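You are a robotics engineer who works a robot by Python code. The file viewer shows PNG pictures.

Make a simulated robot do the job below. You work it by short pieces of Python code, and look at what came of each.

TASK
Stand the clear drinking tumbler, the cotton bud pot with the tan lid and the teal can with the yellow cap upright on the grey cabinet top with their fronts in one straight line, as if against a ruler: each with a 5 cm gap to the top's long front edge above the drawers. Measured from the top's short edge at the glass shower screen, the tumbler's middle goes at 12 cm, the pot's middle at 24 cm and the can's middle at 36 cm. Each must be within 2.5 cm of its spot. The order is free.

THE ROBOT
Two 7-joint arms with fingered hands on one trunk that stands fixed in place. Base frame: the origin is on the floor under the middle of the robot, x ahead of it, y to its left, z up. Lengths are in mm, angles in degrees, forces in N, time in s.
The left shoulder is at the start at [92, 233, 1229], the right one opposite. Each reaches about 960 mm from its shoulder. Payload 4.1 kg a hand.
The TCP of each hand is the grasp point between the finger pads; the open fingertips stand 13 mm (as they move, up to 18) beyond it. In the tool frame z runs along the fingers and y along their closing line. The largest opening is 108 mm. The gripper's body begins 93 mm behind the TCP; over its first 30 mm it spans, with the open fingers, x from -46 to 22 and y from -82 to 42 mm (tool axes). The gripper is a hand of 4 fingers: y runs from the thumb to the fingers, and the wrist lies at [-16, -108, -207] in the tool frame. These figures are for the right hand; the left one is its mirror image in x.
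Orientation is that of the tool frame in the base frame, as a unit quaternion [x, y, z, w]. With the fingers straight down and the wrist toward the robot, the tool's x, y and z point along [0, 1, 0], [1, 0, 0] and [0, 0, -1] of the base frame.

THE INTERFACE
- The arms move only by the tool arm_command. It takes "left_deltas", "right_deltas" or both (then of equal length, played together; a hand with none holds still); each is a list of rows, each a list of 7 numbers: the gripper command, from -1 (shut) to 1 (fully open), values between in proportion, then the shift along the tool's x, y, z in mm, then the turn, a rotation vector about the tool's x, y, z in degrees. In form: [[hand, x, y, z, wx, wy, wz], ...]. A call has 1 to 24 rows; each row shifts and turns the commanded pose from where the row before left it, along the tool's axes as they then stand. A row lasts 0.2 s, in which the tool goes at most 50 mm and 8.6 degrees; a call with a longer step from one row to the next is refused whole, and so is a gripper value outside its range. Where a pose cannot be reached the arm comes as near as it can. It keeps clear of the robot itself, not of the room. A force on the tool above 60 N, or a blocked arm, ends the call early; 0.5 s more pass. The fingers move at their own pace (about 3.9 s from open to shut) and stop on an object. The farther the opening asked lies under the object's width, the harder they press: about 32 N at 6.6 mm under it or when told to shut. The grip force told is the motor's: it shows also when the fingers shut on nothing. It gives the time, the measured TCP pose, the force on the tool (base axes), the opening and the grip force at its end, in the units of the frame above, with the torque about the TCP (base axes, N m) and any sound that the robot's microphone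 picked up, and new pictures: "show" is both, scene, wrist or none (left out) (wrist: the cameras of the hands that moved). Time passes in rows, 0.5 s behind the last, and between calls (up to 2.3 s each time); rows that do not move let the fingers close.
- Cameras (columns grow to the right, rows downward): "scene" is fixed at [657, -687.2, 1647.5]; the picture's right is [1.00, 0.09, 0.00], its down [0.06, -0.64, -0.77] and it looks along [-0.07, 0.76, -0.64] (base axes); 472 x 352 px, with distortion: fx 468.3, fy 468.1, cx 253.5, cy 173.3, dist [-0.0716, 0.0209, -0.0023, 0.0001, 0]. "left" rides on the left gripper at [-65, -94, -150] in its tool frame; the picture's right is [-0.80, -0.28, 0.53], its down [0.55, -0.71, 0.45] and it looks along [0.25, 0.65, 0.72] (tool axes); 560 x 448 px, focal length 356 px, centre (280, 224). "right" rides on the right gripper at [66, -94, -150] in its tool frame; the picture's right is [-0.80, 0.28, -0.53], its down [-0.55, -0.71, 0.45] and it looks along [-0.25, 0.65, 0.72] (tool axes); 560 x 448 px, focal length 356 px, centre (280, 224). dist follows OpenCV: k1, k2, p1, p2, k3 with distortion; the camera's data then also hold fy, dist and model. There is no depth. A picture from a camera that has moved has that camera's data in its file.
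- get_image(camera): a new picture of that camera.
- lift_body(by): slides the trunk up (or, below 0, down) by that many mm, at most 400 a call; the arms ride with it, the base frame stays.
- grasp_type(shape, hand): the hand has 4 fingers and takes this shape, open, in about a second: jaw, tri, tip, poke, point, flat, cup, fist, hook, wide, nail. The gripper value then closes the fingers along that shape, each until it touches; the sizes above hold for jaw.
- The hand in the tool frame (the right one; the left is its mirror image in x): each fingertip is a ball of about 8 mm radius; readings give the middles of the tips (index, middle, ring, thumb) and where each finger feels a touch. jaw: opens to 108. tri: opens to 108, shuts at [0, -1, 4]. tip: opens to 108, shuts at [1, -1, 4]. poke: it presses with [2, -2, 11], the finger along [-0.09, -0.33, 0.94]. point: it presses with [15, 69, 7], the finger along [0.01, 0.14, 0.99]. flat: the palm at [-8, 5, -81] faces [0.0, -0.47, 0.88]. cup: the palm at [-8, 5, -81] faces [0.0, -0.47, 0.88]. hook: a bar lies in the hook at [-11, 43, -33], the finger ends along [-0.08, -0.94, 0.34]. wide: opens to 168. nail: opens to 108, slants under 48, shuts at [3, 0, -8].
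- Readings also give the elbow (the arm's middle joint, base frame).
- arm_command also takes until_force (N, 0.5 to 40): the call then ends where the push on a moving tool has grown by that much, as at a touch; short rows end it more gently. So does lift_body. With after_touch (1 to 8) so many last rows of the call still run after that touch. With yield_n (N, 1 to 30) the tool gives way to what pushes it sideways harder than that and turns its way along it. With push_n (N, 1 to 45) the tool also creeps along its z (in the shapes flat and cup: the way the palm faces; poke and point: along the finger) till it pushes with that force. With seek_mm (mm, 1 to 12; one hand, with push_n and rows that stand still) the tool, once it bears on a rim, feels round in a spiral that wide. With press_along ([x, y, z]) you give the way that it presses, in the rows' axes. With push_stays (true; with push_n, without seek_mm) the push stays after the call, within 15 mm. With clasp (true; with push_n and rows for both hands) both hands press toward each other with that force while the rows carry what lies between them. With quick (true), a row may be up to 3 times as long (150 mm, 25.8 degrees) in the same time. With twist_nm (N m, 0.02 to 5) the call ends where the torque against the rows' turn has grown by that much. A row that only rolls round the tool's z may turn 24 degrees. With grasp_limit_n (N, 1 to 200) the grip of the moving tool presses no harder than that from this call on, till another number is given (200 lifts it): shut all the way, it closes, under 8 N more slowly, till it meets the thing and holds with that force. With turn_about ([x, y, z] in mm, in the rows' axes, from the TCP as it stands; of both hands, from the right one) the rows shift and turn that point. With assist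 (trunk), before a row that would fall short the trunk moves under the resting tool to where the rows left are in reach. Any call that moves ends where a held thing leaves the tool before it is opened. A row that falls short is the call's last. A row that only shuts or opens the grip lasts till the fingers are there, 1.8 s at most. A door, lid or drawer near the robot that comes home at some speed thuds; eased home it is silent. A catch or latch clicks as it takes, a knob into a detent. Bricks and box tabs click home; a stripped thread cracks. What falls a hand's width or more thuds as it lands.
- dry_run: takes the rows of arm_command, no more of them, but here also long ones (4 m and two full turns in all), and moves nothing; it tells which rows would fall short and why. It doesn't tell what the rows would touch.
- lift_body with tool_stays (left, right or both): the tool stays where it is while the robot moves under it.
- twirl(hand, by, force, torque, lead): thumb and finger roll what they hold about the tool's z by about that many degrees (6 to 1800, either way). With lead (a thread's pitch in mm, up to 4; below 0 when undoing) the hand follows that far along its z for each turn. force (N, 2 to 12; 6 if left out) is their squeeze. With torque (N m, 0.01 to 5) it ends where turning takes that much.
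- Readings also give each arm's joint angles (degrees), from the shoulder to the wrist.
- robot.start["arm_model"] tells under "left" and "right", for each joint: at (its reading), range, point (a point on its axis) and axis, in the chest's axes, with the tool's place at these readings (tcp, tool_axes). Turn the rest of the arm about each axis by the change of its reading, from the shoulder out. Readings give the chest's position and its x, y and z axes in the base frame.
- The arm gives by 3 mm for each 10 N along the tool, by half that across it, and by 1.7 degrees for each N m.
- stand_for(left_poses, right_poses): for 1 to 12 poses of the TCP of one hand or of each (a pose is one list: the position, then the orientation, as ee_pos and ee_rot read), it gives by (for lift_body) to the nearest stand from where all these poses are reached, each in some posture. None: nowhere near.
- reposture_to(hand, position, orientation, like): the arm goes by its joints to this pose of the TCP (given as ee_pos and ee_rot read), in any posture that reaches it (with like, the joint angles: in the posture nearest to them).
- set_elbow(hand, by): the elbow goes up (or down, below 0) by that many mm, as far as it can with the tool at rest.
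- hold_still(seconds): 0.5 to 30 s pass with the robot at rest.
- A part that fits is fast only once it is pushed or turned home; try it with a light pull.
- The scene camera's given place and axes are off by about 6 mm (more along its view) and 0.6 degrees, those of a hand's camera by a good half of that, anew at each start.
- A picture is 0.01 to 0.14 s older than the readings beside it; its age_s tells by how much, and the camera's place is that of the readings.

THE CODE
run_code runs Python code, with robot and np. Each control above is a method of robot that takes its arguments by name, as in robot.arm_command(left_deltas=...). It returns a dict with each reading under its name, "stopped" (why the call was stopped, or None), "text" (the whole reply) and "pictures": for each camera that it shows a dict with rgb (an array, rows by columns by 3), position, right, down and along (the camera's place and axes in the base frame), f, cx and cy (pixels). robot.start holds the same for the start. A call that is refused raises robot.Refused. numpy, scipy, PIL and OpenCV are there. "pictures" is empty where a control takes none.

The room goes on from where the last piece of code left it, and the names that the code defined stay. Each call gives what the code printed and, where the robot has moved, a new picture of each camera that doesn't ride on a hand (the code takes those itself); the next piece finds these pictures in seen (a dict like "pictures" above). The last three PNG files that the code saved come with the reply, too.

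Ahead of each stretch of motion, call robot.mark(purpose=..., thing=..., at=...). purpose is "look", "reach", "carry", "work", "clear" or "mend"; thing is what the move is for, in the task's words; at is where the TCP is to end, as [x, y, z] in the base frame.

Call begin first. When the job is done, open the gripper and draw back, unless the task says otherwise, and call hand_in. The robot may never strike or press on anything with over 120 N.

Request:
begin()

```text
The code runs in /workdir/runs/start0.
time: 0.0
left_ee_pos: [393.2, 126.9, 1195.8]
left_ee_rot: [0.707, 0.707, 0.0, -0.001]
left_force: [-0.1, -0.4, 0.5]
left_wrist_torque: [0.04, -0.02, -0.02]
left_gripper_width: 107.5
left_grip_force: 0.0
left_shape: jaw
left_fingertips: [[-8.8, 61.1, 3.4], [10.6, 61.6, 4.4], [28.6, 61.8, 0.1], [7.0, -61.0, 2.7]]
left_joint angles: [91.4, 57.4, -38.0, 134.9, -91.2, 113.4, -87.6]
left_elbow: [395.6, 444.5, 1330.4]
right_ee_pos: [485.2, -332.2, 1137.3]
right_ee_rot: [0.707, 0.707, 0.0, -0.001]
right_force: [0.4, 0.7, -0.2]
right_wrist_torque: [0.0, 0.03, 0.01]
right_gripper_width: 108.2
right_grip_force: 0.1
right_shape: jaw
right_fingertips: [[9.0, 61.7, 3.8], [-10.3, 62.1, 3.8], [-27.4, 61.7, -0.4], [-6.6, -61.2, 2.3]]
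right_joint angles: [43.9, 93.2, -17.4, 123.7, -96.9, 80.2, -133.8]
right_elbow: [177.3, -606.3, 1272.5]
trunk travel left (down, up): [-715.0, 225.0]
chest position: [3.7, -0.9, 1207.5]
chest axes: [[1.0, 0.0, -0.0032], [0.0, 1.0, 0.0009], [0.0032, -0.0009, 1.0]]
at 0 s; pictures: scene
```

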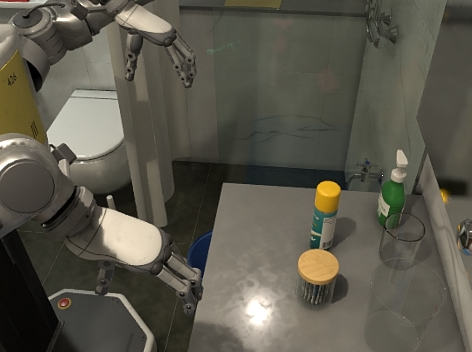

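```python
from PIL import Image
import json
print({k:(v if k not in('pictures','text') else None) for k,v in robot.start.items()})
P={}
for c in ['scene','left','right']:
    r=robot.get_image(camera=c)
    p=r['pictures'][c]; P[c]=p
    print(c,{k:v for k,v in p.items() if k!='rgb'})
    im=Image.fromarray(p['rgb']); s=3 if c=='scene' else 2
    im.resize((im.width*s,im.height*s),Image.LANCZOS).save(c+'.png')
```

```text
{'stopped': None, 'text': None, 'time': 0.0, 'left_ee_pos': [393.2, 126.9, 1195.8], 'left_ee_rot': [0.707, 0.707, 0.0, -0.001], 'left_force': [-0.1, -0.4, 0.5], 'left_wrist_torque': [0.04, -0.02, -0.02], 'left_gripper_width': 107.5, 'left_grip_force': 0.0, 'left_shape': 'jaw', 'left_fingertips': [[-8.8, 61.1, 3.4], [10.6, 61.6, 4.4], [28.6, 61.8, 0.1], [7.0, -61.0, 2.7]], 'left_joint angles': [91.4, 57.4, -38.0, 134.9, -91.2, 113.4, -87.6], 'left_elbow': [395.6, 444.5, 1330.4], 'right_ee_pos': [485.2, -332.2, 1137.3], 'right_ee_rot': [0.707, 0.707, 0.0, -0.001], 'right_force': [0.4, 0.7, -0.2], 'right_wrist_torque': [0.0, 0.03, 0.01], 'right_gripper_width': 108.2, 'right_grip_force': 0.1, 'right_shape': 'jaw', 'right_fingertips': [[9.0, 61.7, 3.8], [-10.3, 62.1, 3.8], [-27.4, 61.7, -0.4], [-6.6, -61.2, 2.3]], 'right_joint angles': [43.9, 93.2, -17.4, 123.7, -96.9, 80.2, -133.8], 'right_elbow': [177.3, -606.3, 1272.5], 'trunk travel left (down, up)': [-715.0, 225.0], 'chest position': [3.7, -0.9, 1207.5], 'chest axes': [[1.0, 0.0, -0.0032], [0.0, 1.0, 0.0009], [0.0032, -0.0009, 1.0]], 'pictures': None, 'arm_model': {'left': {'at': [91.36, 57.45, -37.98, 134.94, -91.19, 113.45, -87.6], 'range': [[-66.0, 170.0], [-23.0, 147.0], [-147.0, 147.0], [2.0, 144.0], [-164.0, 164.0], [-115.0, 115.0], [-172.0, 172.0]], 'point': [[66.2, 166.8, 0.4], [87.8, 233.8, 21.6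], [175.4, 304.2, 45.8], [391.6, 446.7, 121.8], [388.3, 348.3, 171.5], [275.5, 145.3, 198.0], [308.8, 145.2, 154.2]], 'axis': [[0.0009, -0.9556, -0.2946], [-0.0268, -0.2945, 0.9553], [-0.7622, -0.6122, -0.2101], [0.5263, -0.3972, -0.7519], [0.2717, 0.9164, -0.2939], [0.7947, -0.0413, 0.6057], [-0.6062, 0.0006, 0.7953]], 'slides': [False, False, False, False, False, False, False], 'tcp': [384.9, 128.9, -8.4], 'tool_axes': [[0.0, 1.0, -0.0008], [1.0, 0.0, 0.0054], [0.0054, -0.0008, -1.0]]}, 'right': {'at': [43.9, 93.23, -17.35, 123.73, -96.94, 80.2, -133.76], 'range': [[-66.0, 170.0], [-23.0, 147.0], [-147.0, 147.0], [2.0, 144.0], [-164.0, 164.0], [-115.0, 115.0], [-172.0, 172.0]], 'point': [[66.2, -164.5, 0.7], [81.2, -236.3, 6.6], [100.4, -348.7, 20.6], [173.1, -604.5, 66.5], [261.2, -551.4, 106.2], [368.5, -346.5, 139.7], [401.9, -346.5, 96.0]], 'axis': [[-0.0009, -0.9551, 0.2964], [-0.7184, -0.2055, -0.6645], [0.1669, -0.9784, 0.1222], [-0.4303, 0.0393, 0.9018], [0.6452, 0.7121, 0.2768], [-0.5747, 0.6911, -0.4383], [0.6059, -0.0007, -0.7955]], 'slides': [False, False, False, False, False, False, False], 'tcp': [477.8, -330.5, -66.7], 'tool_axes': [[-0.0002, 1.0, -0.001], [1.0, 0.0002, 0.0051], [0.0051, -0.001, -1.0]]}}}
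scene {'position': array([ 657. , -687.2, 1647.5]), 'right': array([0.9955, 0.0949, 0.    ]), 'down': array([ 0.0611, -0.6412, -0.765 ]), 'along': array([-0.0726,  0.7615, -0.6441]), 'f': 468.3, 'cx': 253.5, 'cy': 173.3, 'fy': 468.1, 'dist': array([-0.0716,  0.0209, -0.0023,  0.0001,  0.    ]), 'model': 'radial', 'age_s': 0.067}
left {'position': array([ 299. ,   61.3, 1348.6]), 'right': array([-0.2837, -0.7978, -0.5321]), 'down': array([-0.7062,  0.5492, -0.4467]), 'along': array([ 0.6486,  0.2491, -0.7192]), 'f': 355.9, 'cx': 280.0, 'cy': 224.0, 'age_s': 0.042}
right {'position': array([ 393.9, -268.2, 1286.9]), 'right': array([ 0.2837, -0.7981,  0.5315]), 'down': array([-0.7066, -0.5487, -0.4468]), 'along': array([ 0.6483, -0.2488, -0.7196]), 'f': 355.9, 'cx': 280.0, 'cy': 224.0, 'age_s': 0.035}
at 0 s; pictures: scene.png, left.png, right.png
```

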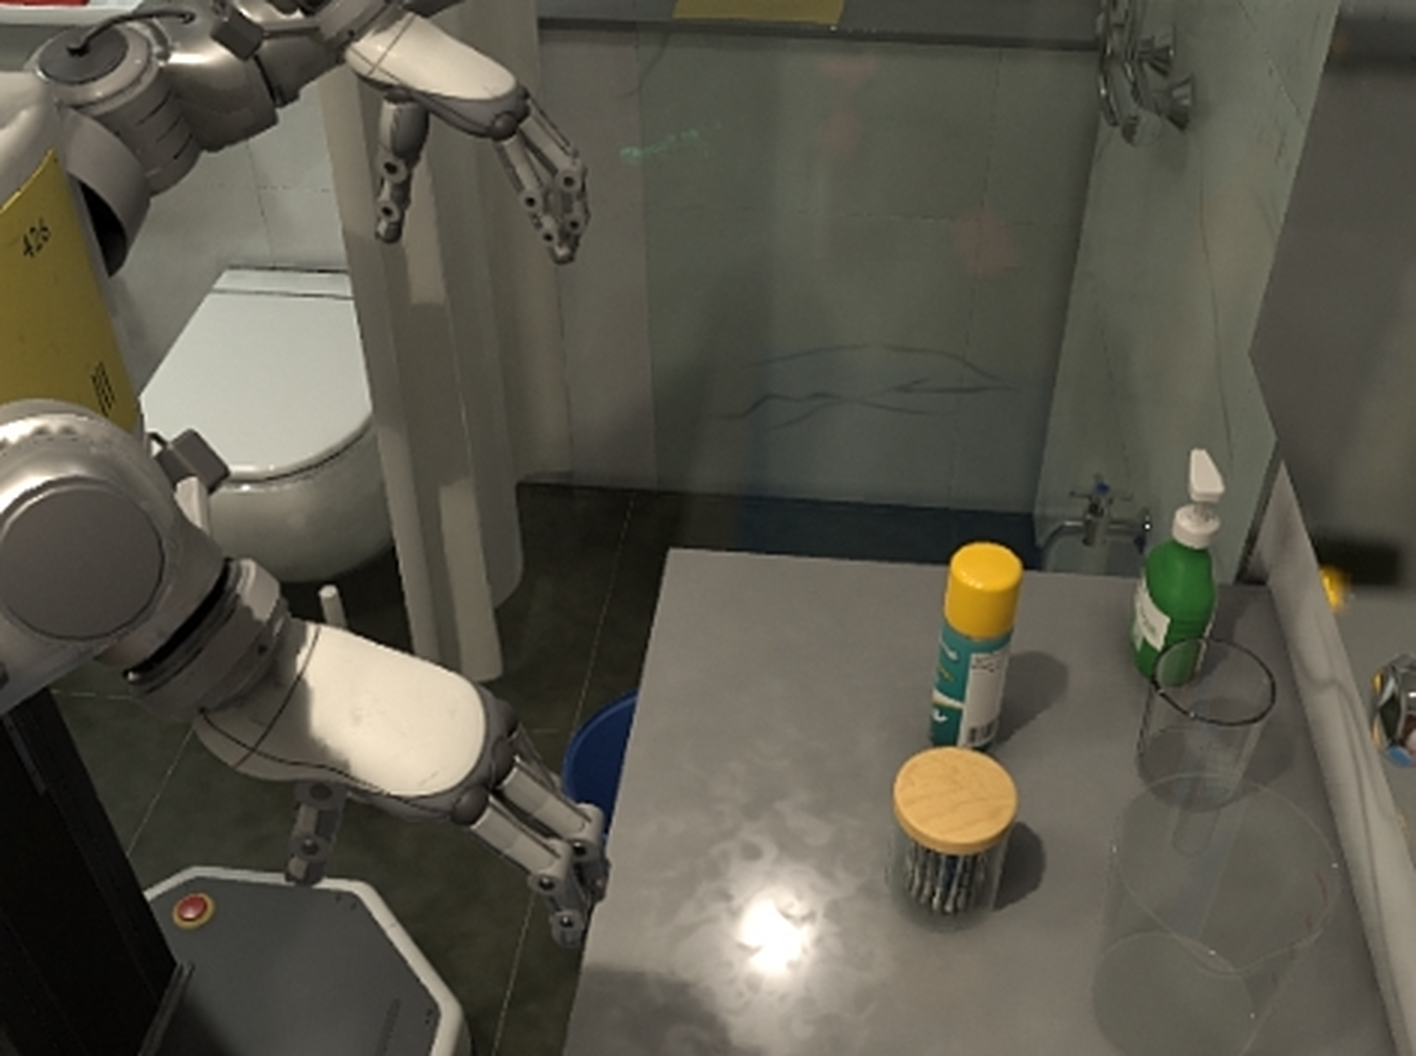

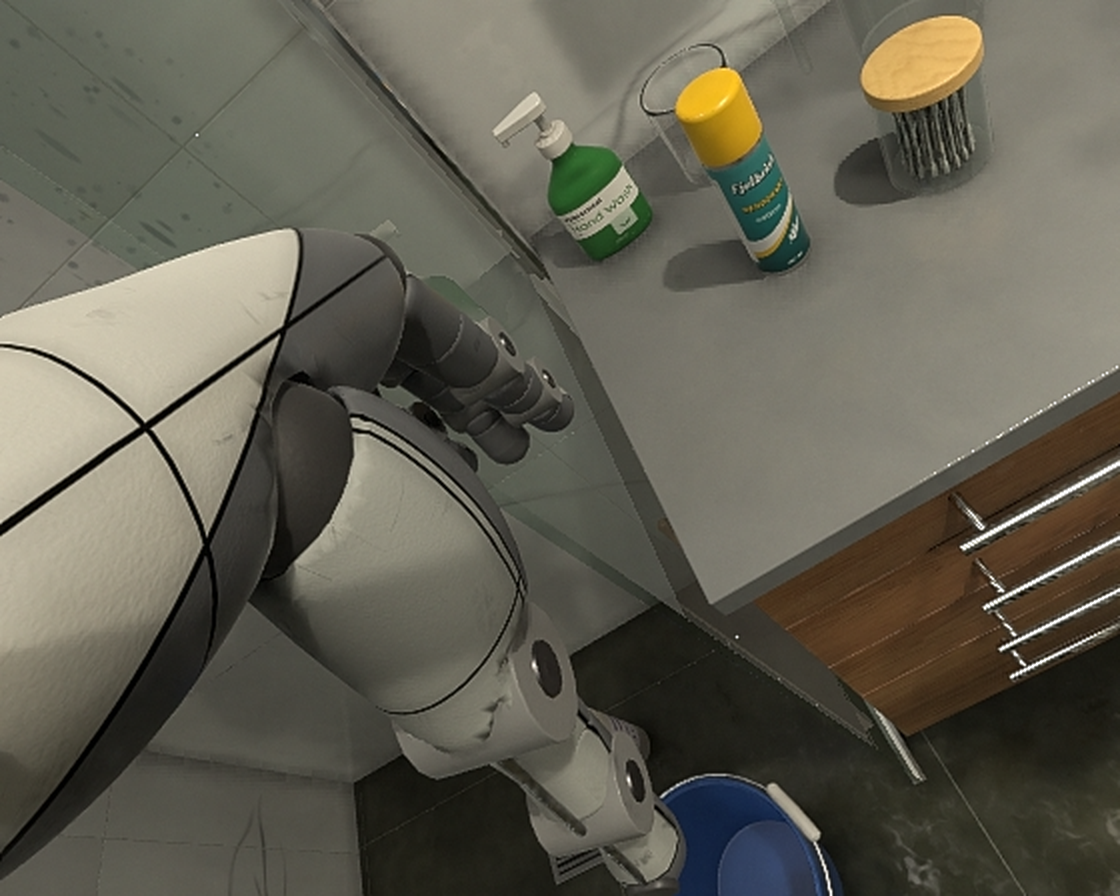

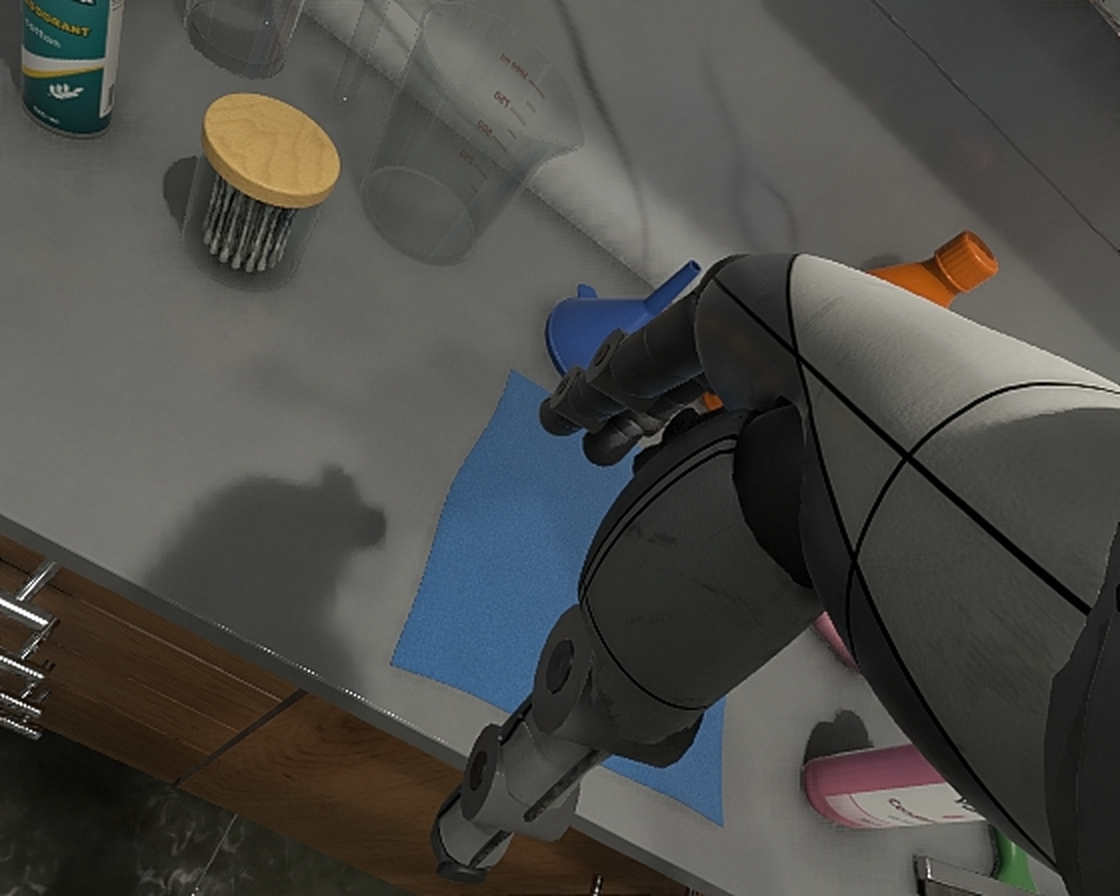

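```python
import cv2
from scipy.spatial.transform import Rotation as Rot
def avg(c,n=6):
    ps=[robot.get_image(camera=c)['pictures'][c] for _ in range(n)]
    p=dict(ps[-1]); p['rgb']=np.mean([q['rgb'].astype(float) for q in ps],0).round().astype(np.uint8); return p
P0={c:avg(c) for c in ['scene','left','right']}
def ray(p,u,v):
    K=np.array([[p['f'],0,p['cx']],[0,p.get('fy',p['f']),p['cy']],[0,0,1]])
    if 'dist' in p:
        x,y=cv2.undistortPoints(np.array([[[u,v]]],float),K,np.array(p['dist']))[0,0]
    else: x,y=(u-p['cx'])/p['f'],(v-p['cy'])/p['f']
    d=p['right']*x+p['down']*y+p['along']; return np.array(p['position'],float),d/np.linalg.norm(d)
def proj(p,X):
    X=np.atleast_2d(np.array(X,float))-p['position']
    c=np.stack([X@p['right'],X@p['down'],X@p['along']],1)
    K=np.array([[p['f'],0,p['cx']],[0,p.get('fy',p['f']),p['cy']],[0,0,1]])
    return cv2.projectPoints(c,np.zeros(3),np.zeros(3),K,np.array(p.get('dist',np.zeros(5)),float))[0][:,0]
def onz(p,u,v,z):
    o,d=ray(p,u,v); return o+d*(z-o[2])/d[2]
def tri(*obs):
    A=np.zeros((3,3));b=np.zeros(3);rs=[]
    for p,u,v in obs:
        o,d=ray(p,u,v);M=np.eye(3)-np.outer(d,d);A+=M;b+=M@o;rs.append((o,M))
    X=np.linalg.solve(A,b); return X.round(1),[round(float(np.linalg.norm(M@(X-o))),1) for o,M in rs]
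def crop(p,x0,y0,x1,y1,s,name,gain=1,curves=(),grid=10):
    a=p['rgb'][y0:y1,x0:x1].astype(float)
    if gain!=1: m=np.median(a); a=(a-m)*gain+128
    a=cv2.resize(np.clip(a,0,255).astype(np.uint8),None,fx=s,fy=s,interpolation=cv2.INTER_CUBIC)
    for x in range((x0//grid+1)*grid,x1,grid):
        X=int((x-x0+.5)*s); cv2.line(a,(X,0),(X,8),(255,255,0),1); cv2.putText(a,str(x),(X-12,20),0,.4,(255,255,0),1)
    for y in range((y0//grid+1)*grid,y1,grid):
        Y=int((y-y0+.5)*s); cv2.line(a,(0,Y),(8,Y),(255,255,0),1); cv2.putText(a,str(y),(10,Y+4),0,.4,(255,255,0),1)
    for C in curves:
        uv=proj(p,C); q=((uv-[x0,y0]+.5)*s)
        for k in q:
            if np.all(np.abs(k)<1e4): cv2.circle(a,(int(k[0]),int(k[1])),1,(255,0,0),-1)
    Image.fromarray(a).save(name)
crop(P0['scene'],280,140,472,352,6,'a.png',1.5)
crop(P0['left'],290,0,520,150,6,'b.png',1.5)
crop(P0['right'],0,0,300,160,5,'c.png',1.5)
```

```text
at 0 s; pictures: a.png, b.png, c.png
```

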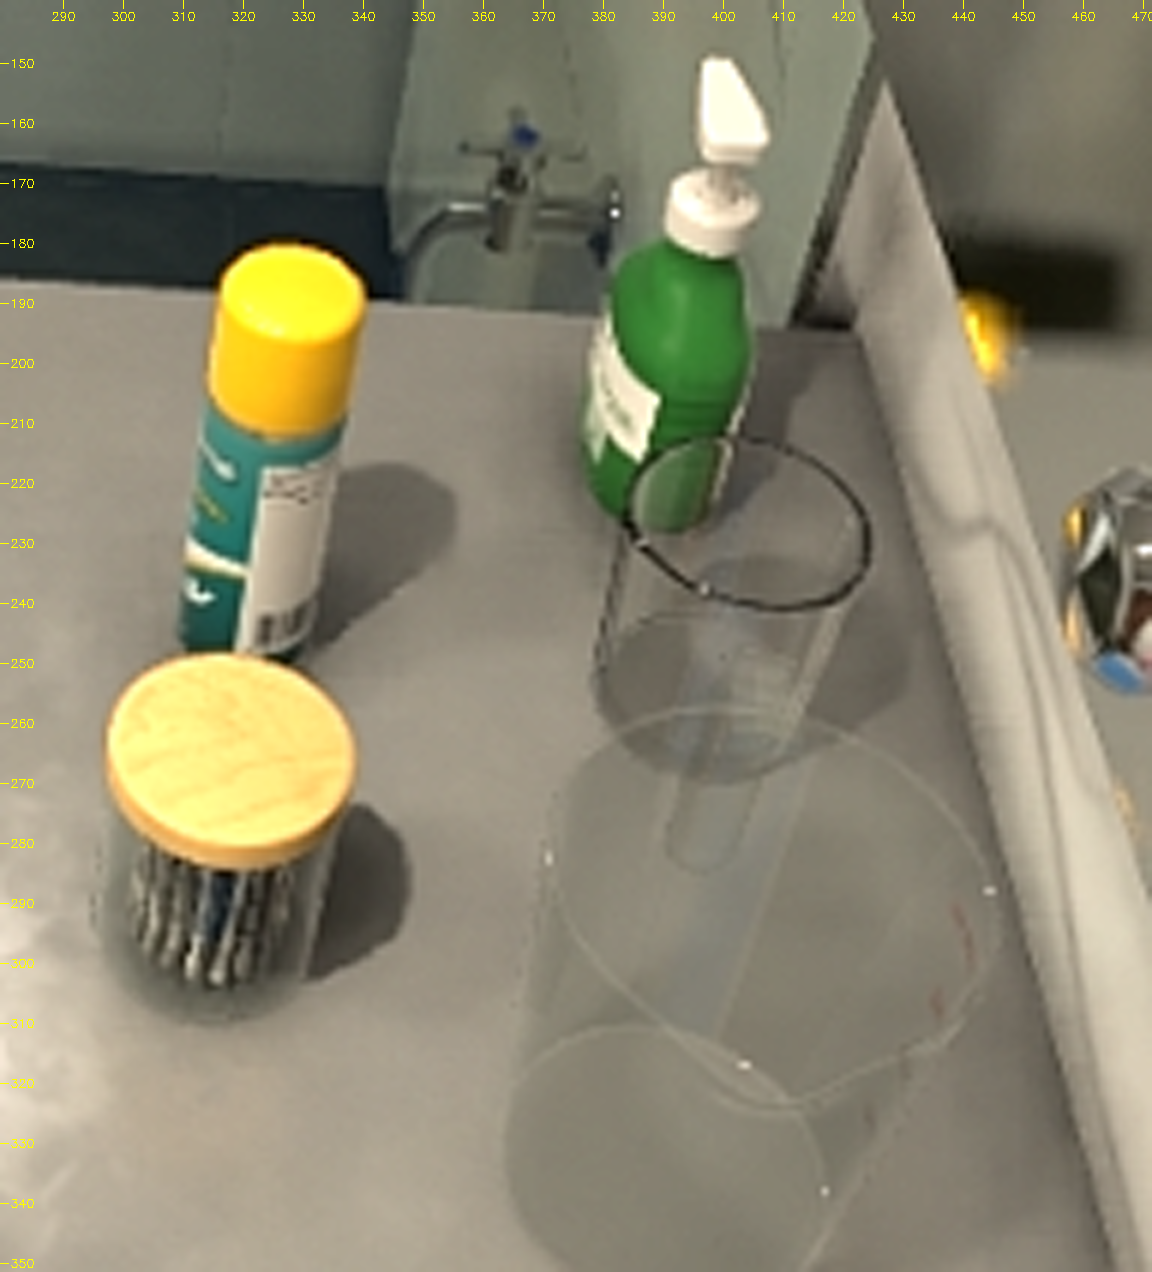

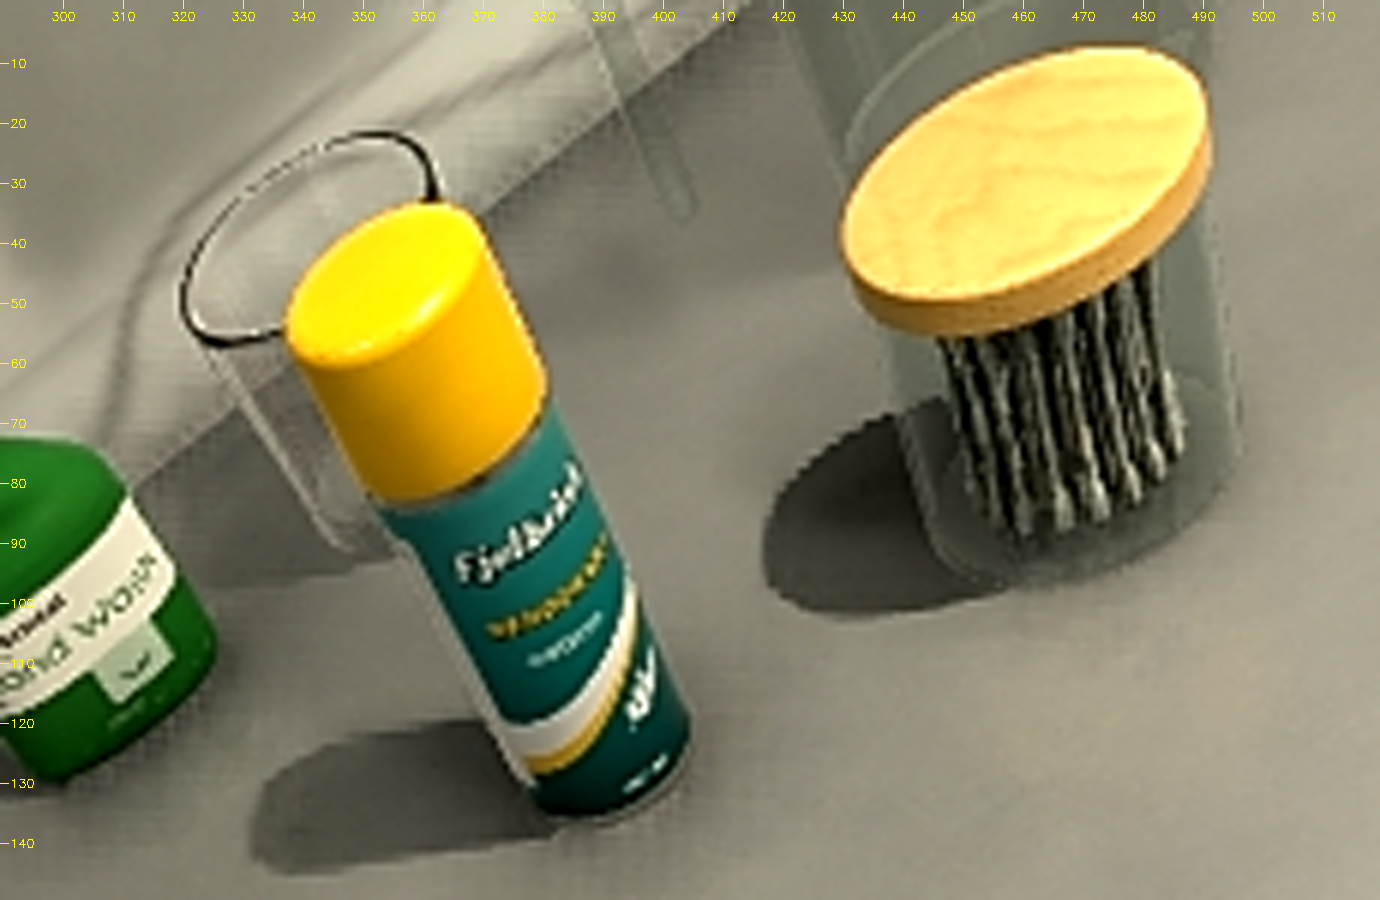

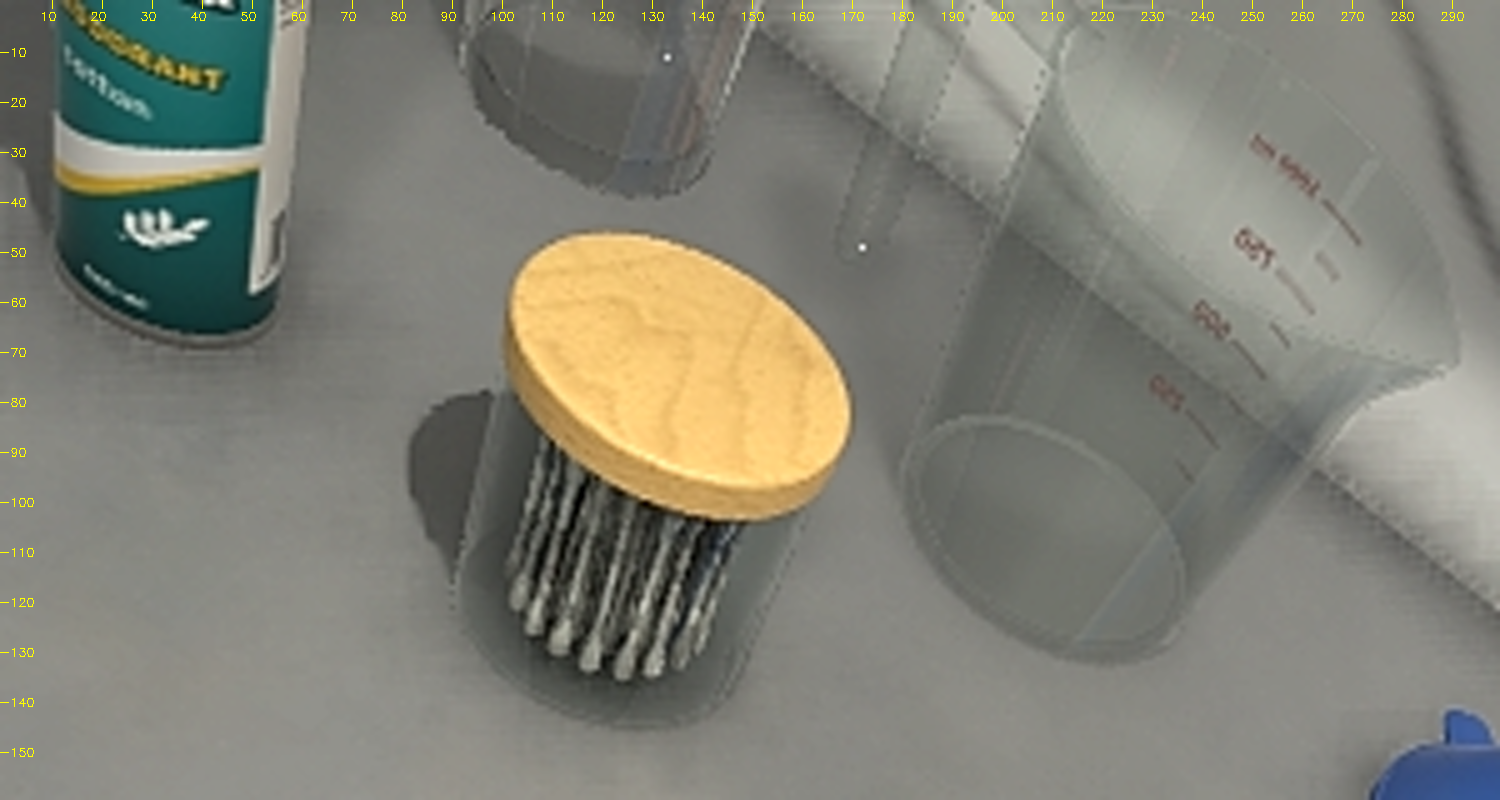

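```python
S,L,R=P0['scene'],P0['left'],P0['right']
print('corner',tri((S,222.7,182.3),(L,355,301)))
print('lid',tri((S,318,264.5),(L,460.5,28.3),(R,135.7,71.8)))
print('cap',tri((S,328,188),(L,353.8,46.5)))
print('tumb rim',tri((S,404.5,226.7),(L,341,39)))
print('tumb base',tri((S,396,255.5),(R,118,18)))
print('pot base',tri((S,314,294),(L,469.5,78),(R,119.5,123)))
print('can base',tri((L,390.5,124),(R,33,54)))
print('jug base',tri((S,390,334),(R,209,107)))
print('jug handle end',tri((S,396,284),(R,172,51),(L,403,36)))
print('pump',tri((S,398,175),(L,276.5,69)))
crop(S,170,165,300,352,6,'a.png',1.5)
crop(L,250,100,560,410,4,'b.png',1.5,grid=20)
crop(S,130,0,472,200,4,'c.png',2.5,grid=20)
```

```text
corner (array([504.7, 154.8, 904. ]), [3.5, 3.5])
lid (array([ 719.3, -152.2,  997.5]), [3.0, 2.2, 4.3])
cap (array([ 734.5,  -27.6, 1066.6]), [1.5, 1.5])
tumb rim (array([888.3, -45.1, 994.8]), [1.5, 1.5])
tumb base (array([890.1, -39.8, 907.7]), [4.2, 4.2])
pot base (array([ 720.4, -151.7,  909.3]), [3.1, 1.9, 4.3])
can base (array([731.4, -26.1, 914.4]), [1.3, 1.3])
jug base (array([ 858.5, -219.6,  900.9]), [3.8, 3.8])
jug handle end (array([ 871.9, -134.2,  934.7]), [3.2, 3.8, 0.9])
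pump (array([ 885.4,   70.9, 1028.4]), [2.6, 2.6])
at 0 s; pictures: a.png, b.png, c.png
```

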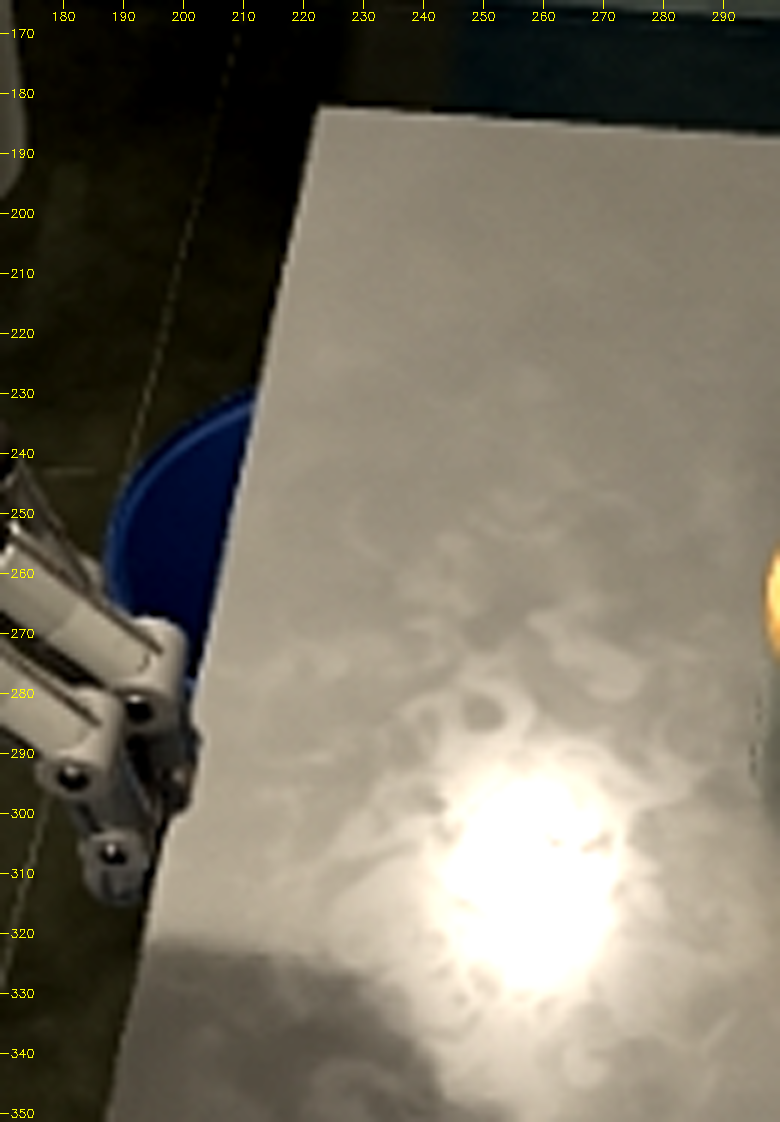

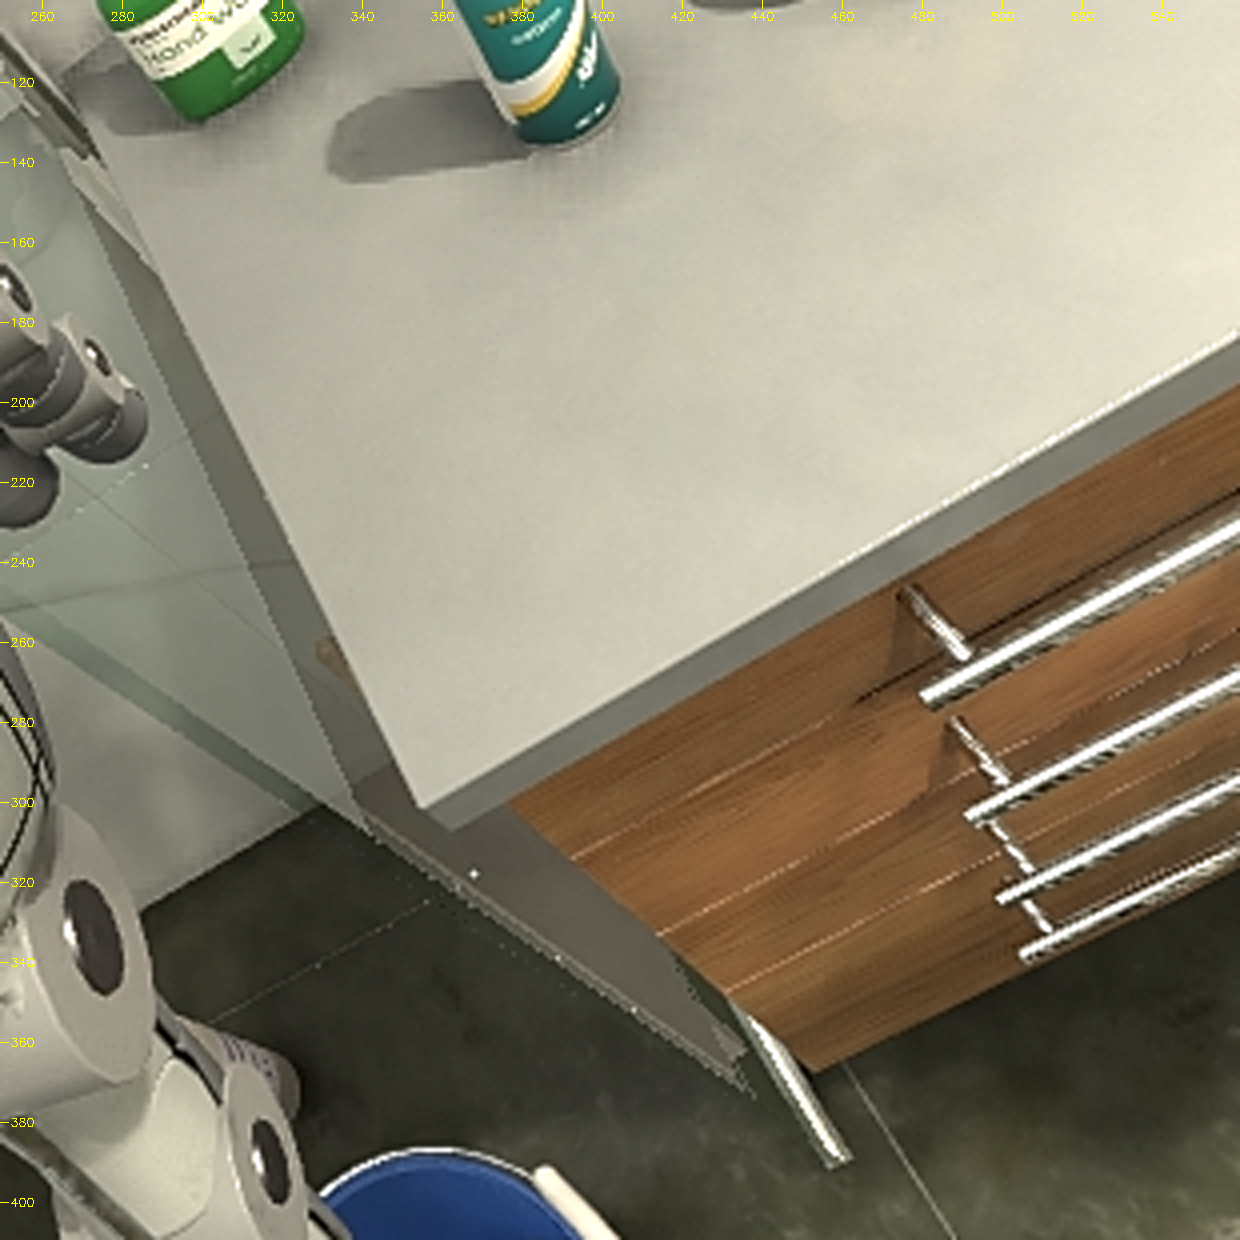

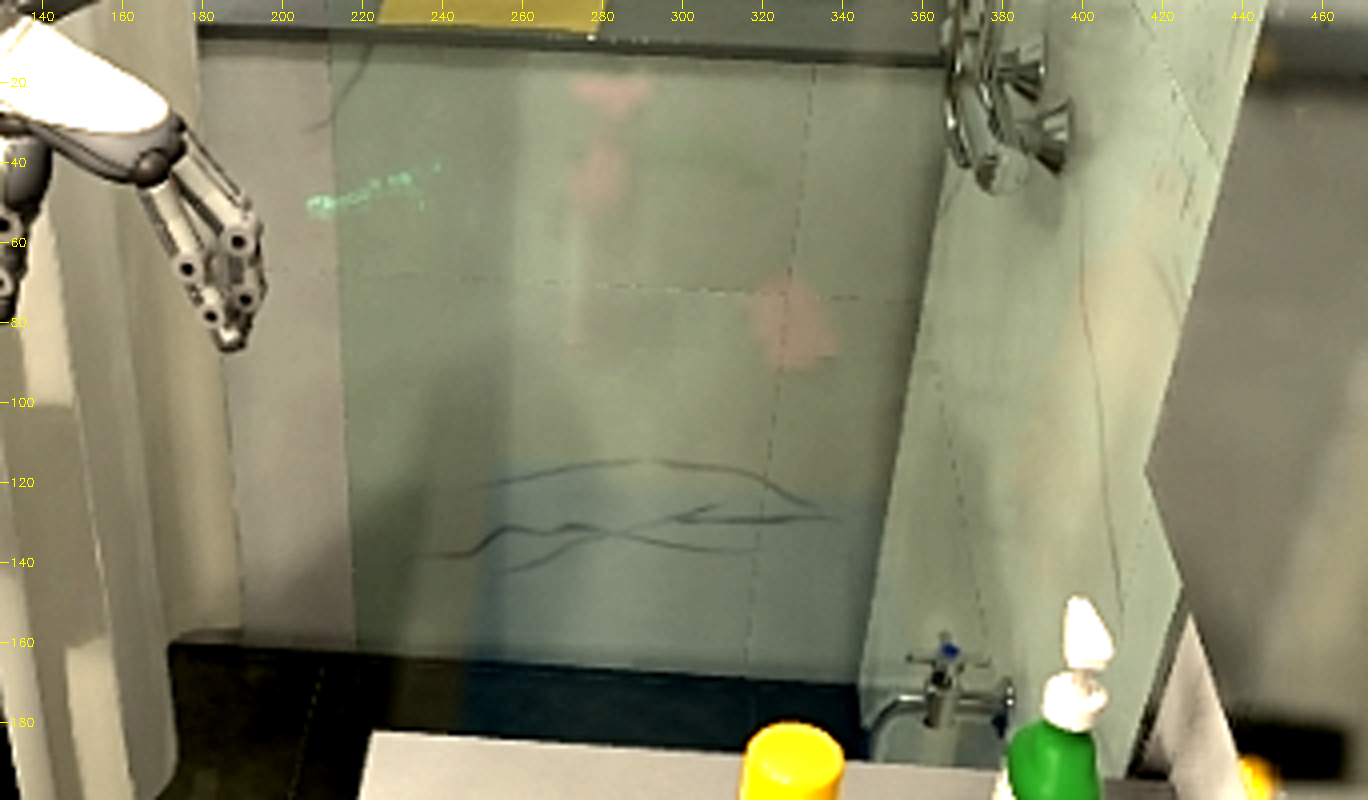

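```python
from scipy.optimize import least_squares
def cp(pts,x0,y0,s): return [(x/s+x0-.5,y/s+y0-.5) for x,y in pts]
sA=lambda pts:cp(pts,280,140,6); lA=lambda pts:cp(pts,290,0,6); rA=lambda pts:cp(pts,0,0,5)
obs_circ={
 'lidtop':[('S',sA([(107,740),(150,672),(225,654),(310,682),(355,762),(320,820),(240,843),(150,810)])),
           ('L',lA([(841,230),(900,140),(1000,72),(1110,45),(1190,72),(1208,120),(1150,205),(1050,273),(940,298),(870,282)])),
           ('R',rA([(510,300),(550,248),(620,233),(730,262),(820,335),(851,410),(820,466),(740,488),(640,458),(545,385)]))],
 'potbase':[('S',sA([(110,965),(150,1006),(215,1023),(275,1003)])),('L',lA([(935,548),(985,580),(1050,583),(1150,552),(1220,490)])),('R',rA([(470,635),(540,703),(630,730),(700,712)]))],
 'tumbrim':[('S',sA([(628,510),(655,458),(730,436),(810,460),(869,540),(845,592),(780,608),(705,590),(650,552)])),('L',lA([(184,295),(215,222),(290,163),(375,133),(420,152),(433,195),(225,343),(280,333)]))],
 'tumbbase':[('S',sA([(595,695),(640,757),(715,785),(780,762)])),('R',rA([(480,115),(550,168),(640,198),(695,182)])),('L',lA([(340,552),(385,560)]))],
 'canbase':[('L',lA([(540,812),(585,826),(650,795),(688,748)])),('R',rA([(60,275),(120,326),(205,350),(265,332)]))],
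 'captop':[('S',sA([(220,285),(250,251),(290,242),(335,256),(365,298)])),('L',lA([(287,315),(320,255),(380,212),(435,201),(475,220)]))],
}
front={'S':[(222.3,182.2),(212.3,229),(193.5,321.5),(187,351)],'L':[(354.5,301),(459.5,239.3),(559,182)],'R':[(0,257),(230,376.3),(350,442)]}
short={'S':[(222.3,182.2),(299,186.8),(345,189.5),(378,191.8),(411,194)],'L':[(354.5,301),(289,168),(274,140)]}
def adj(p,v):
    q=dict(p); Rm=Rot.from_rotvec(np.radians(v[3:])).as_matrix()
    q['position']=p['position']+v[:3]
    for k in('right','down','along'): q[k]=Rm@p[k]
    return q
def unpack(x): return {'S':adj(S,x[0:6]),'L':adj(L,x[6:12]),'R':adj(R,x[12:18])},x[18:]
def geo(g):
    cx,cy,zt,th,px,py,pz,pr,pr0,tx,ty,tz,tr,tr0,kx,ky,kz,kr=g
    return {'lidtop':(px,py,pz,pr),'potbase':(px,py,zt,pr0),'tumbrim':(tx,ty,tz,tr),'tumbbase':(tx,ty,zt,tr0),'canbase':(kx,ky,zt,kr),'captop':(kx,ky,kz,kr)}
def circ(x,y,z,r,n=60):
    a=np.linspace(0,2*np.pi,n); return np.stack([x+r*np.cos(a),y+r*np.sin(a),z+0*a],1)
def res(x):
    C,g=unpack(x); G=geo(g); out=list(x[0:3]/5)+list(x[3:6]/.4)+list(x[6:9]/2.5)+list(x[9:12]/.25)+list(x[12:15]/2.5)+list(x[15:18]/.25)
    for k,l in obs_circ.items():
        a,b,z,r=G[k]
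        for c,pts in l:
            for u,v in pts:
                X=onz(C[c],u,v,z); out.append((np.hypot(X[0]-a,X[1]-b)-r)/1.2)
    th=np.radians(g[3]); n1=np.array([np.cos(th),np.sin(th)]); n2=np.array([-np.sin(th),np.cos(th)])
    for D,n in((front,n1),(short,n2)):
        for c,pts in D.items():
            for u,v in pts: out.append((onz(C[c],u,v,g[2])[:2]-g[:2])@n/1.2)
    return np.array(out)
x0=np.r_[np.zeros(18),505,155,905,0,720,-152,997,39,38,888,-45,995,38,35,733,-27,1066,24]
sol=least_squares(res,x0); C,g=unpack(sol.x)
sd=np.sqrt(np.diag(np.linalg.inv(sol.jac.T@sol.jac)))
print(sol.x[:18].round(2)); print(dict(zip('cx,cy,zt,th,px,py,pz,pr,pr0,tx,ty,tz,tr,tr0,kx,ky,kz,kr'.split(','),zip(g.round(1).tolist(),sd[18:].round(1).tolist())))); print(np.abs(sol.fun).max(),sol.fun.std())
G=geo(g); cur=[circ(*v) for v in G.values()]
crop(C['S'],280,140,472,352,5,'a.png',1.5,cur)
crop(C['L'],230,0,520,150,5,'b.png',1.5,cur)
zt=g[2]
print('back edge',[onz(C['S'],u,v,zt).round() for u,v in[(422.5,195),(464,351)]],onz(C['R'],152,8,zt).round(),onz(C['R'],299,122,zt).round())
print('glass foot',onz(C['L'],458,390,0).round(),onz(C['L'],437,353,0).round(),onz(C['L'],438,374,0).round())
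print('jug rim',tri((C['S'],408,288),(C['R'],250,35)),'spout',tri((C['S'],410,324),(C['R'],291,72)))
print('cloth',[onz(C['R'],u,v,zt).round() for u,v in[(256,185),(195,332)]])
print('handle end',tri((C['S'],396,284),(C['R'],172,51),(C['L'],403,36)))
print('pump',tri((C['S'],398,175),(C['L'],276.5,69)),tri((C['S'],399,150),(C['L'],248,66)))
```

```text
[-1.81 -0.6  -5.03  0.55 -0.33 -0.15  1.49  1.49 -1.84 -0.15 -0.04  0.3
 -1.04 -1.34  3.1  -0.04 -0.01 -0.1 ]
{'cx': (507.2, 2.4), 'cy': (158.1, 3.3), 'zt': (906.7, 4.0), 'th': (0.3, 0.2), 'px': (723.3, 3.0), 'py': (-149.4, 2.1), 'pz': (998.7, 3.3), 'pr': (35.9, 0.3), 'pr0': (33.0, 0.6), 'tx': (891.7, 4.1), 'ty': (-38.7, 2.6), 'tz': (995.7, 3.5), 'tr': (38.4, 0.4), 'tr0': (35.0, 0.7), 'kx': (737.9, 3.2), 'ky': (-23.1, 2.4), 'kz': (1067.8, 3.0), 'kr': (22.1, 0.5)}
1.4994869542673832 0.6307772284058933
back edge [array([983., 158., 907.]), array([ 983., -245.,  907.])] [978. -48. 907.] [ 982. -362.  907.]
glass foot [501. 180.   0.] [624. 177.   0.] [566. 210.   0.]
jug rim (array([ 860.6, -220.2, 1042.2]), [1.7, 1.7]) spout (array([ 852.2, -289.3, 1044.6]), [0.1, 0.1])
cloth [array([ 776., -344.,  907.]), array([ 536., -358.,  907.])]
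handle end (array([ 875.3, -131.7,  935. ]), [0.1, 1.4, 1.3])
pump (array([ 888.6,   76. , 1028.7]), [0.0, 0.0]) (array([ 887.9,  111.3, 1066.2]), [0.6, 0.6])
at 0 s; pictures: a.png, b.png
```

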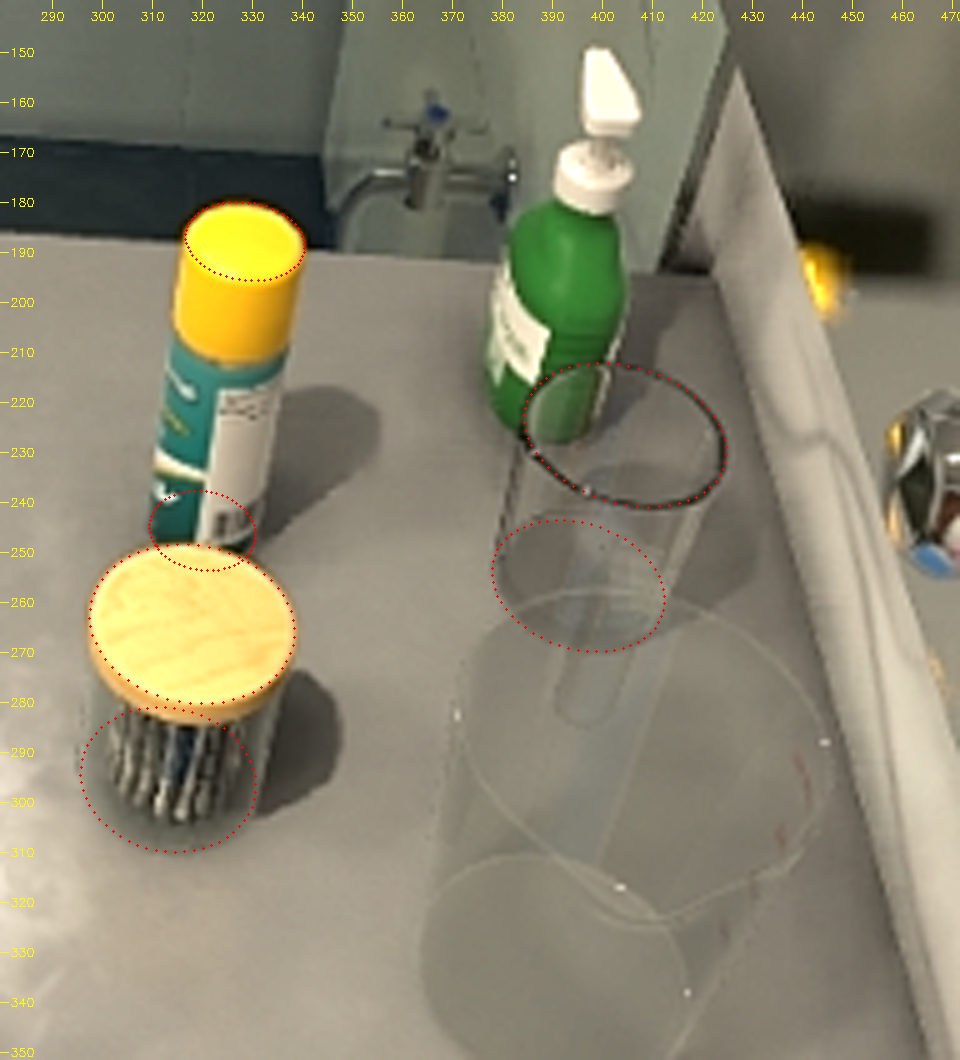

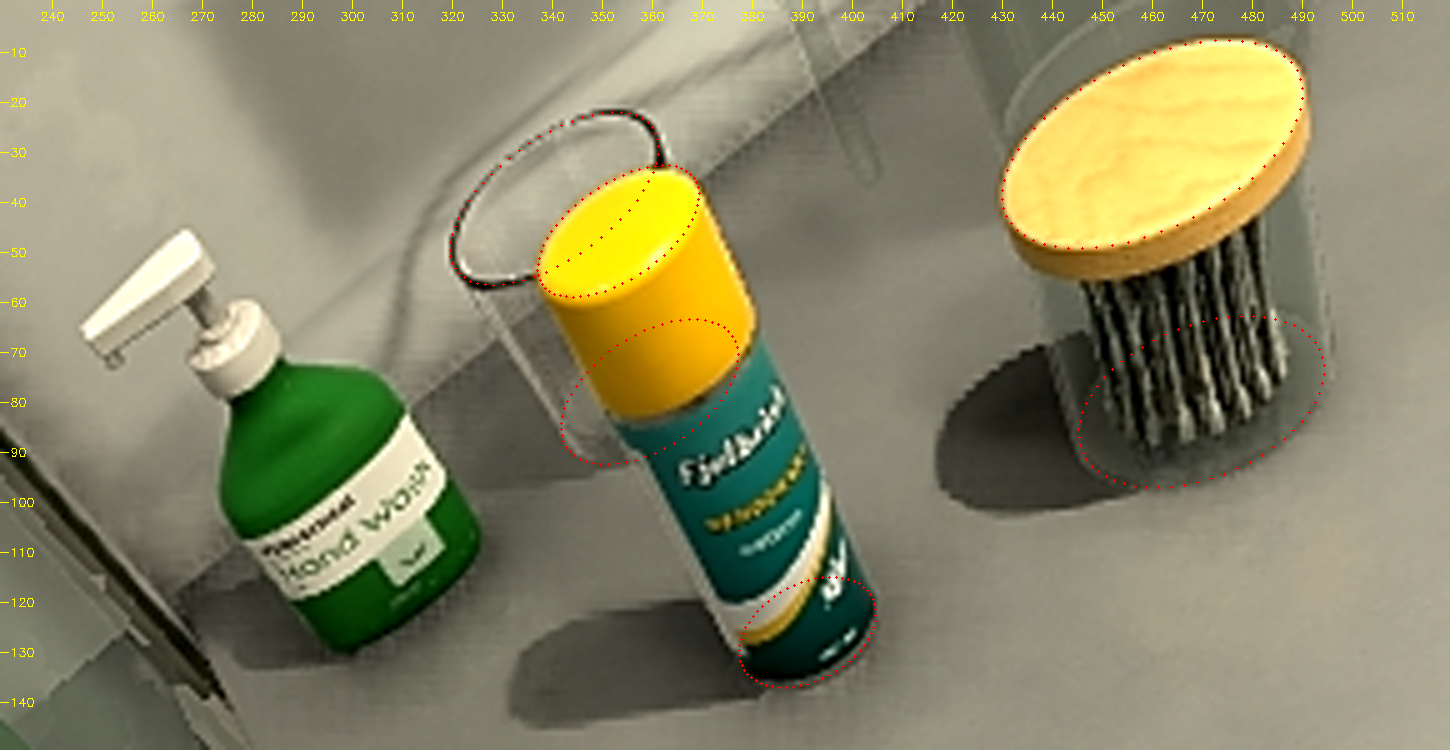

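```python
from scipy.spatial.transform import Slerp
from scipy.interpolate import CubicSpline, PchipInterpolator
def ori(psi,al,lean=0):
    p,a=np.radians([psi,al]); z=np.array([np.cos(a)*np.cos(p),np.cos(a)*np.sin(p),-np.sin(a)]); y=np.array([np.sin(p),-np.cos(p),0]); 
    return Rot.from_matrix(np.stack([np.cross(y,z),y,z],1))*Rot.from_rotvec([-np.radians(lean),0,0])
def rows_for(p,Rr,seq):
    out=[]
    for q,Q,gv in seq:
        out.append([float(gv)]+list(Rr.inv().apply(np.array(q,float)-p))+list(np.degrees((Rr.inv()*Q).as_rotvec()))); p,Rr=np.array(q,float),Q
    return out
cur_p=np.array(robot.start['right_ee_pos']);cur_R=Rot.from_quat(robot.start['right_ee_rot'])
# mirror
o,d=ray(C['S'],416,117)
for x in(880,920,960,980,1000): print('mirror corner if x',x,(o+d*(x-o[0])/d[0]).round())
o2,d2=ray(C['S'],425,146); n=np.cross(d,d2)
o3,d3=ray(C['R'],553,8); print('mirror edge via right cam',o3+d3*((o-o3)@n)/(d3@n))
print('cap bottom',[ (z,proj(C['L'],[738-22,-19,z]).round(1)) for z in(1010,1020,1030)])
o,d=ray(C['S'],402,236); print('handle top',[(o+d*(z-o[2])/d[2]).round() for z in(1020,1040)])
base=[([723,-149,955],ori(40,45),1),([593,-82,955],ori(40,45),1),([738,-23,1000],ori(40,45),1),([581,-202,1000],ori(40,45),1),([600,-180,1130],ori(60,60),1)]
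for o_ in[(100,90,0),(100,90,6),(90,80,0),(80,75,0),(80,75,5),(70,65,0)]:
    r=robot.dry_run(right_deltas=rows_for(cur_p,cur_R,base+[([885,-35,1040],ori(*o_),1),([892,-32,965],ori(*o_),1),([594,45,965],ori(o_[0]+20,*o_[1:]),1)]))
    print(o_,r['text'][:600])
crop(R,440,0,560,100,6,'a.png',1.5)
```

```text
mirror corner if x 880 [ 880.   32. 1198.]
mirror corner if x 920 [ 920.  160. 1119.]
mirror corner if x 960 [ 960.  288. 1040.]
mirror corner if x 980 [ 980.  352. 1000.]
mirror corner if x 1000 [1000.  416.  961.]
mirror edge via right cam [ 837.92055651 -451.90735551 1276.22604273]
cap bottom [(1010, array([[372.9,  87.7]])), (1020, array([[370.3,  82.4]])), (1030, array([[367.7,  76.9]]))]
handle top [array([ 874.,  -89., 1020.]), array([ 867., -108., 1040.])]
(100, 90, 0) right hand would fall short: row 7 (row 7: joint 7 at its end (1 is at the shoulder); short by 19.0 mm and 0.0 degrees; another posture of the arm reaches the last pose; with assist the robot looks for a place from which the rows are in reach)
right fingertips at the last pose, as now bent (base frame): [[641.0, 84.0, 962.0], [651.0, 68.0, 962.0], [660.0, 52.0, 966.0], [543.0, 9.0, 964.0]]
(100, 90, 6) every row is in reach
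right fingertips at the last pose, as now bent (base frame): [[641.0, 84.0, 968.0], [651.0, 68.0, 968.0], [660.0, 52.0, 972.0], [544.0, 9.0, 957.0]]
(90, 80, 0) every row is in reach
right fingertips at the last pose, as now bent (base frame): [[647.0, 75.0, 963.0], [654.0, 58.0, 960.0], [660.0, 41.0, 961.0], [538.0, 18.0, 962.0]]
(80, 75, 0) every row is in reach
right fingertips at the last pose, as now bent (base frame): [[651.0, 65.0, 964.0], [655.0, 48.0, 959.0], [658.0, 29.0, 959.0], [534.0, 28.0, 962.0]]
(80, 75, 5) every row is in reach
right fingertips at the last pose, as now bent (base frame): [[651.0, 64.0, 969.0], [656.0, 46.0, 964.0], [658.0, 28.0, 964.0], [534.0, 30.0, 957.0]]
(70, 65, 0) every row is in reach
right fingertips at the last pose, as now bent (base frame): [[654.0, 55.0, 966.0], [655.0, 38.0, 958.0], [655.0, 20.0, 954.0], [532.0, 40.0, 961.0]]
at 0 s; pictures: scene, a.png
```

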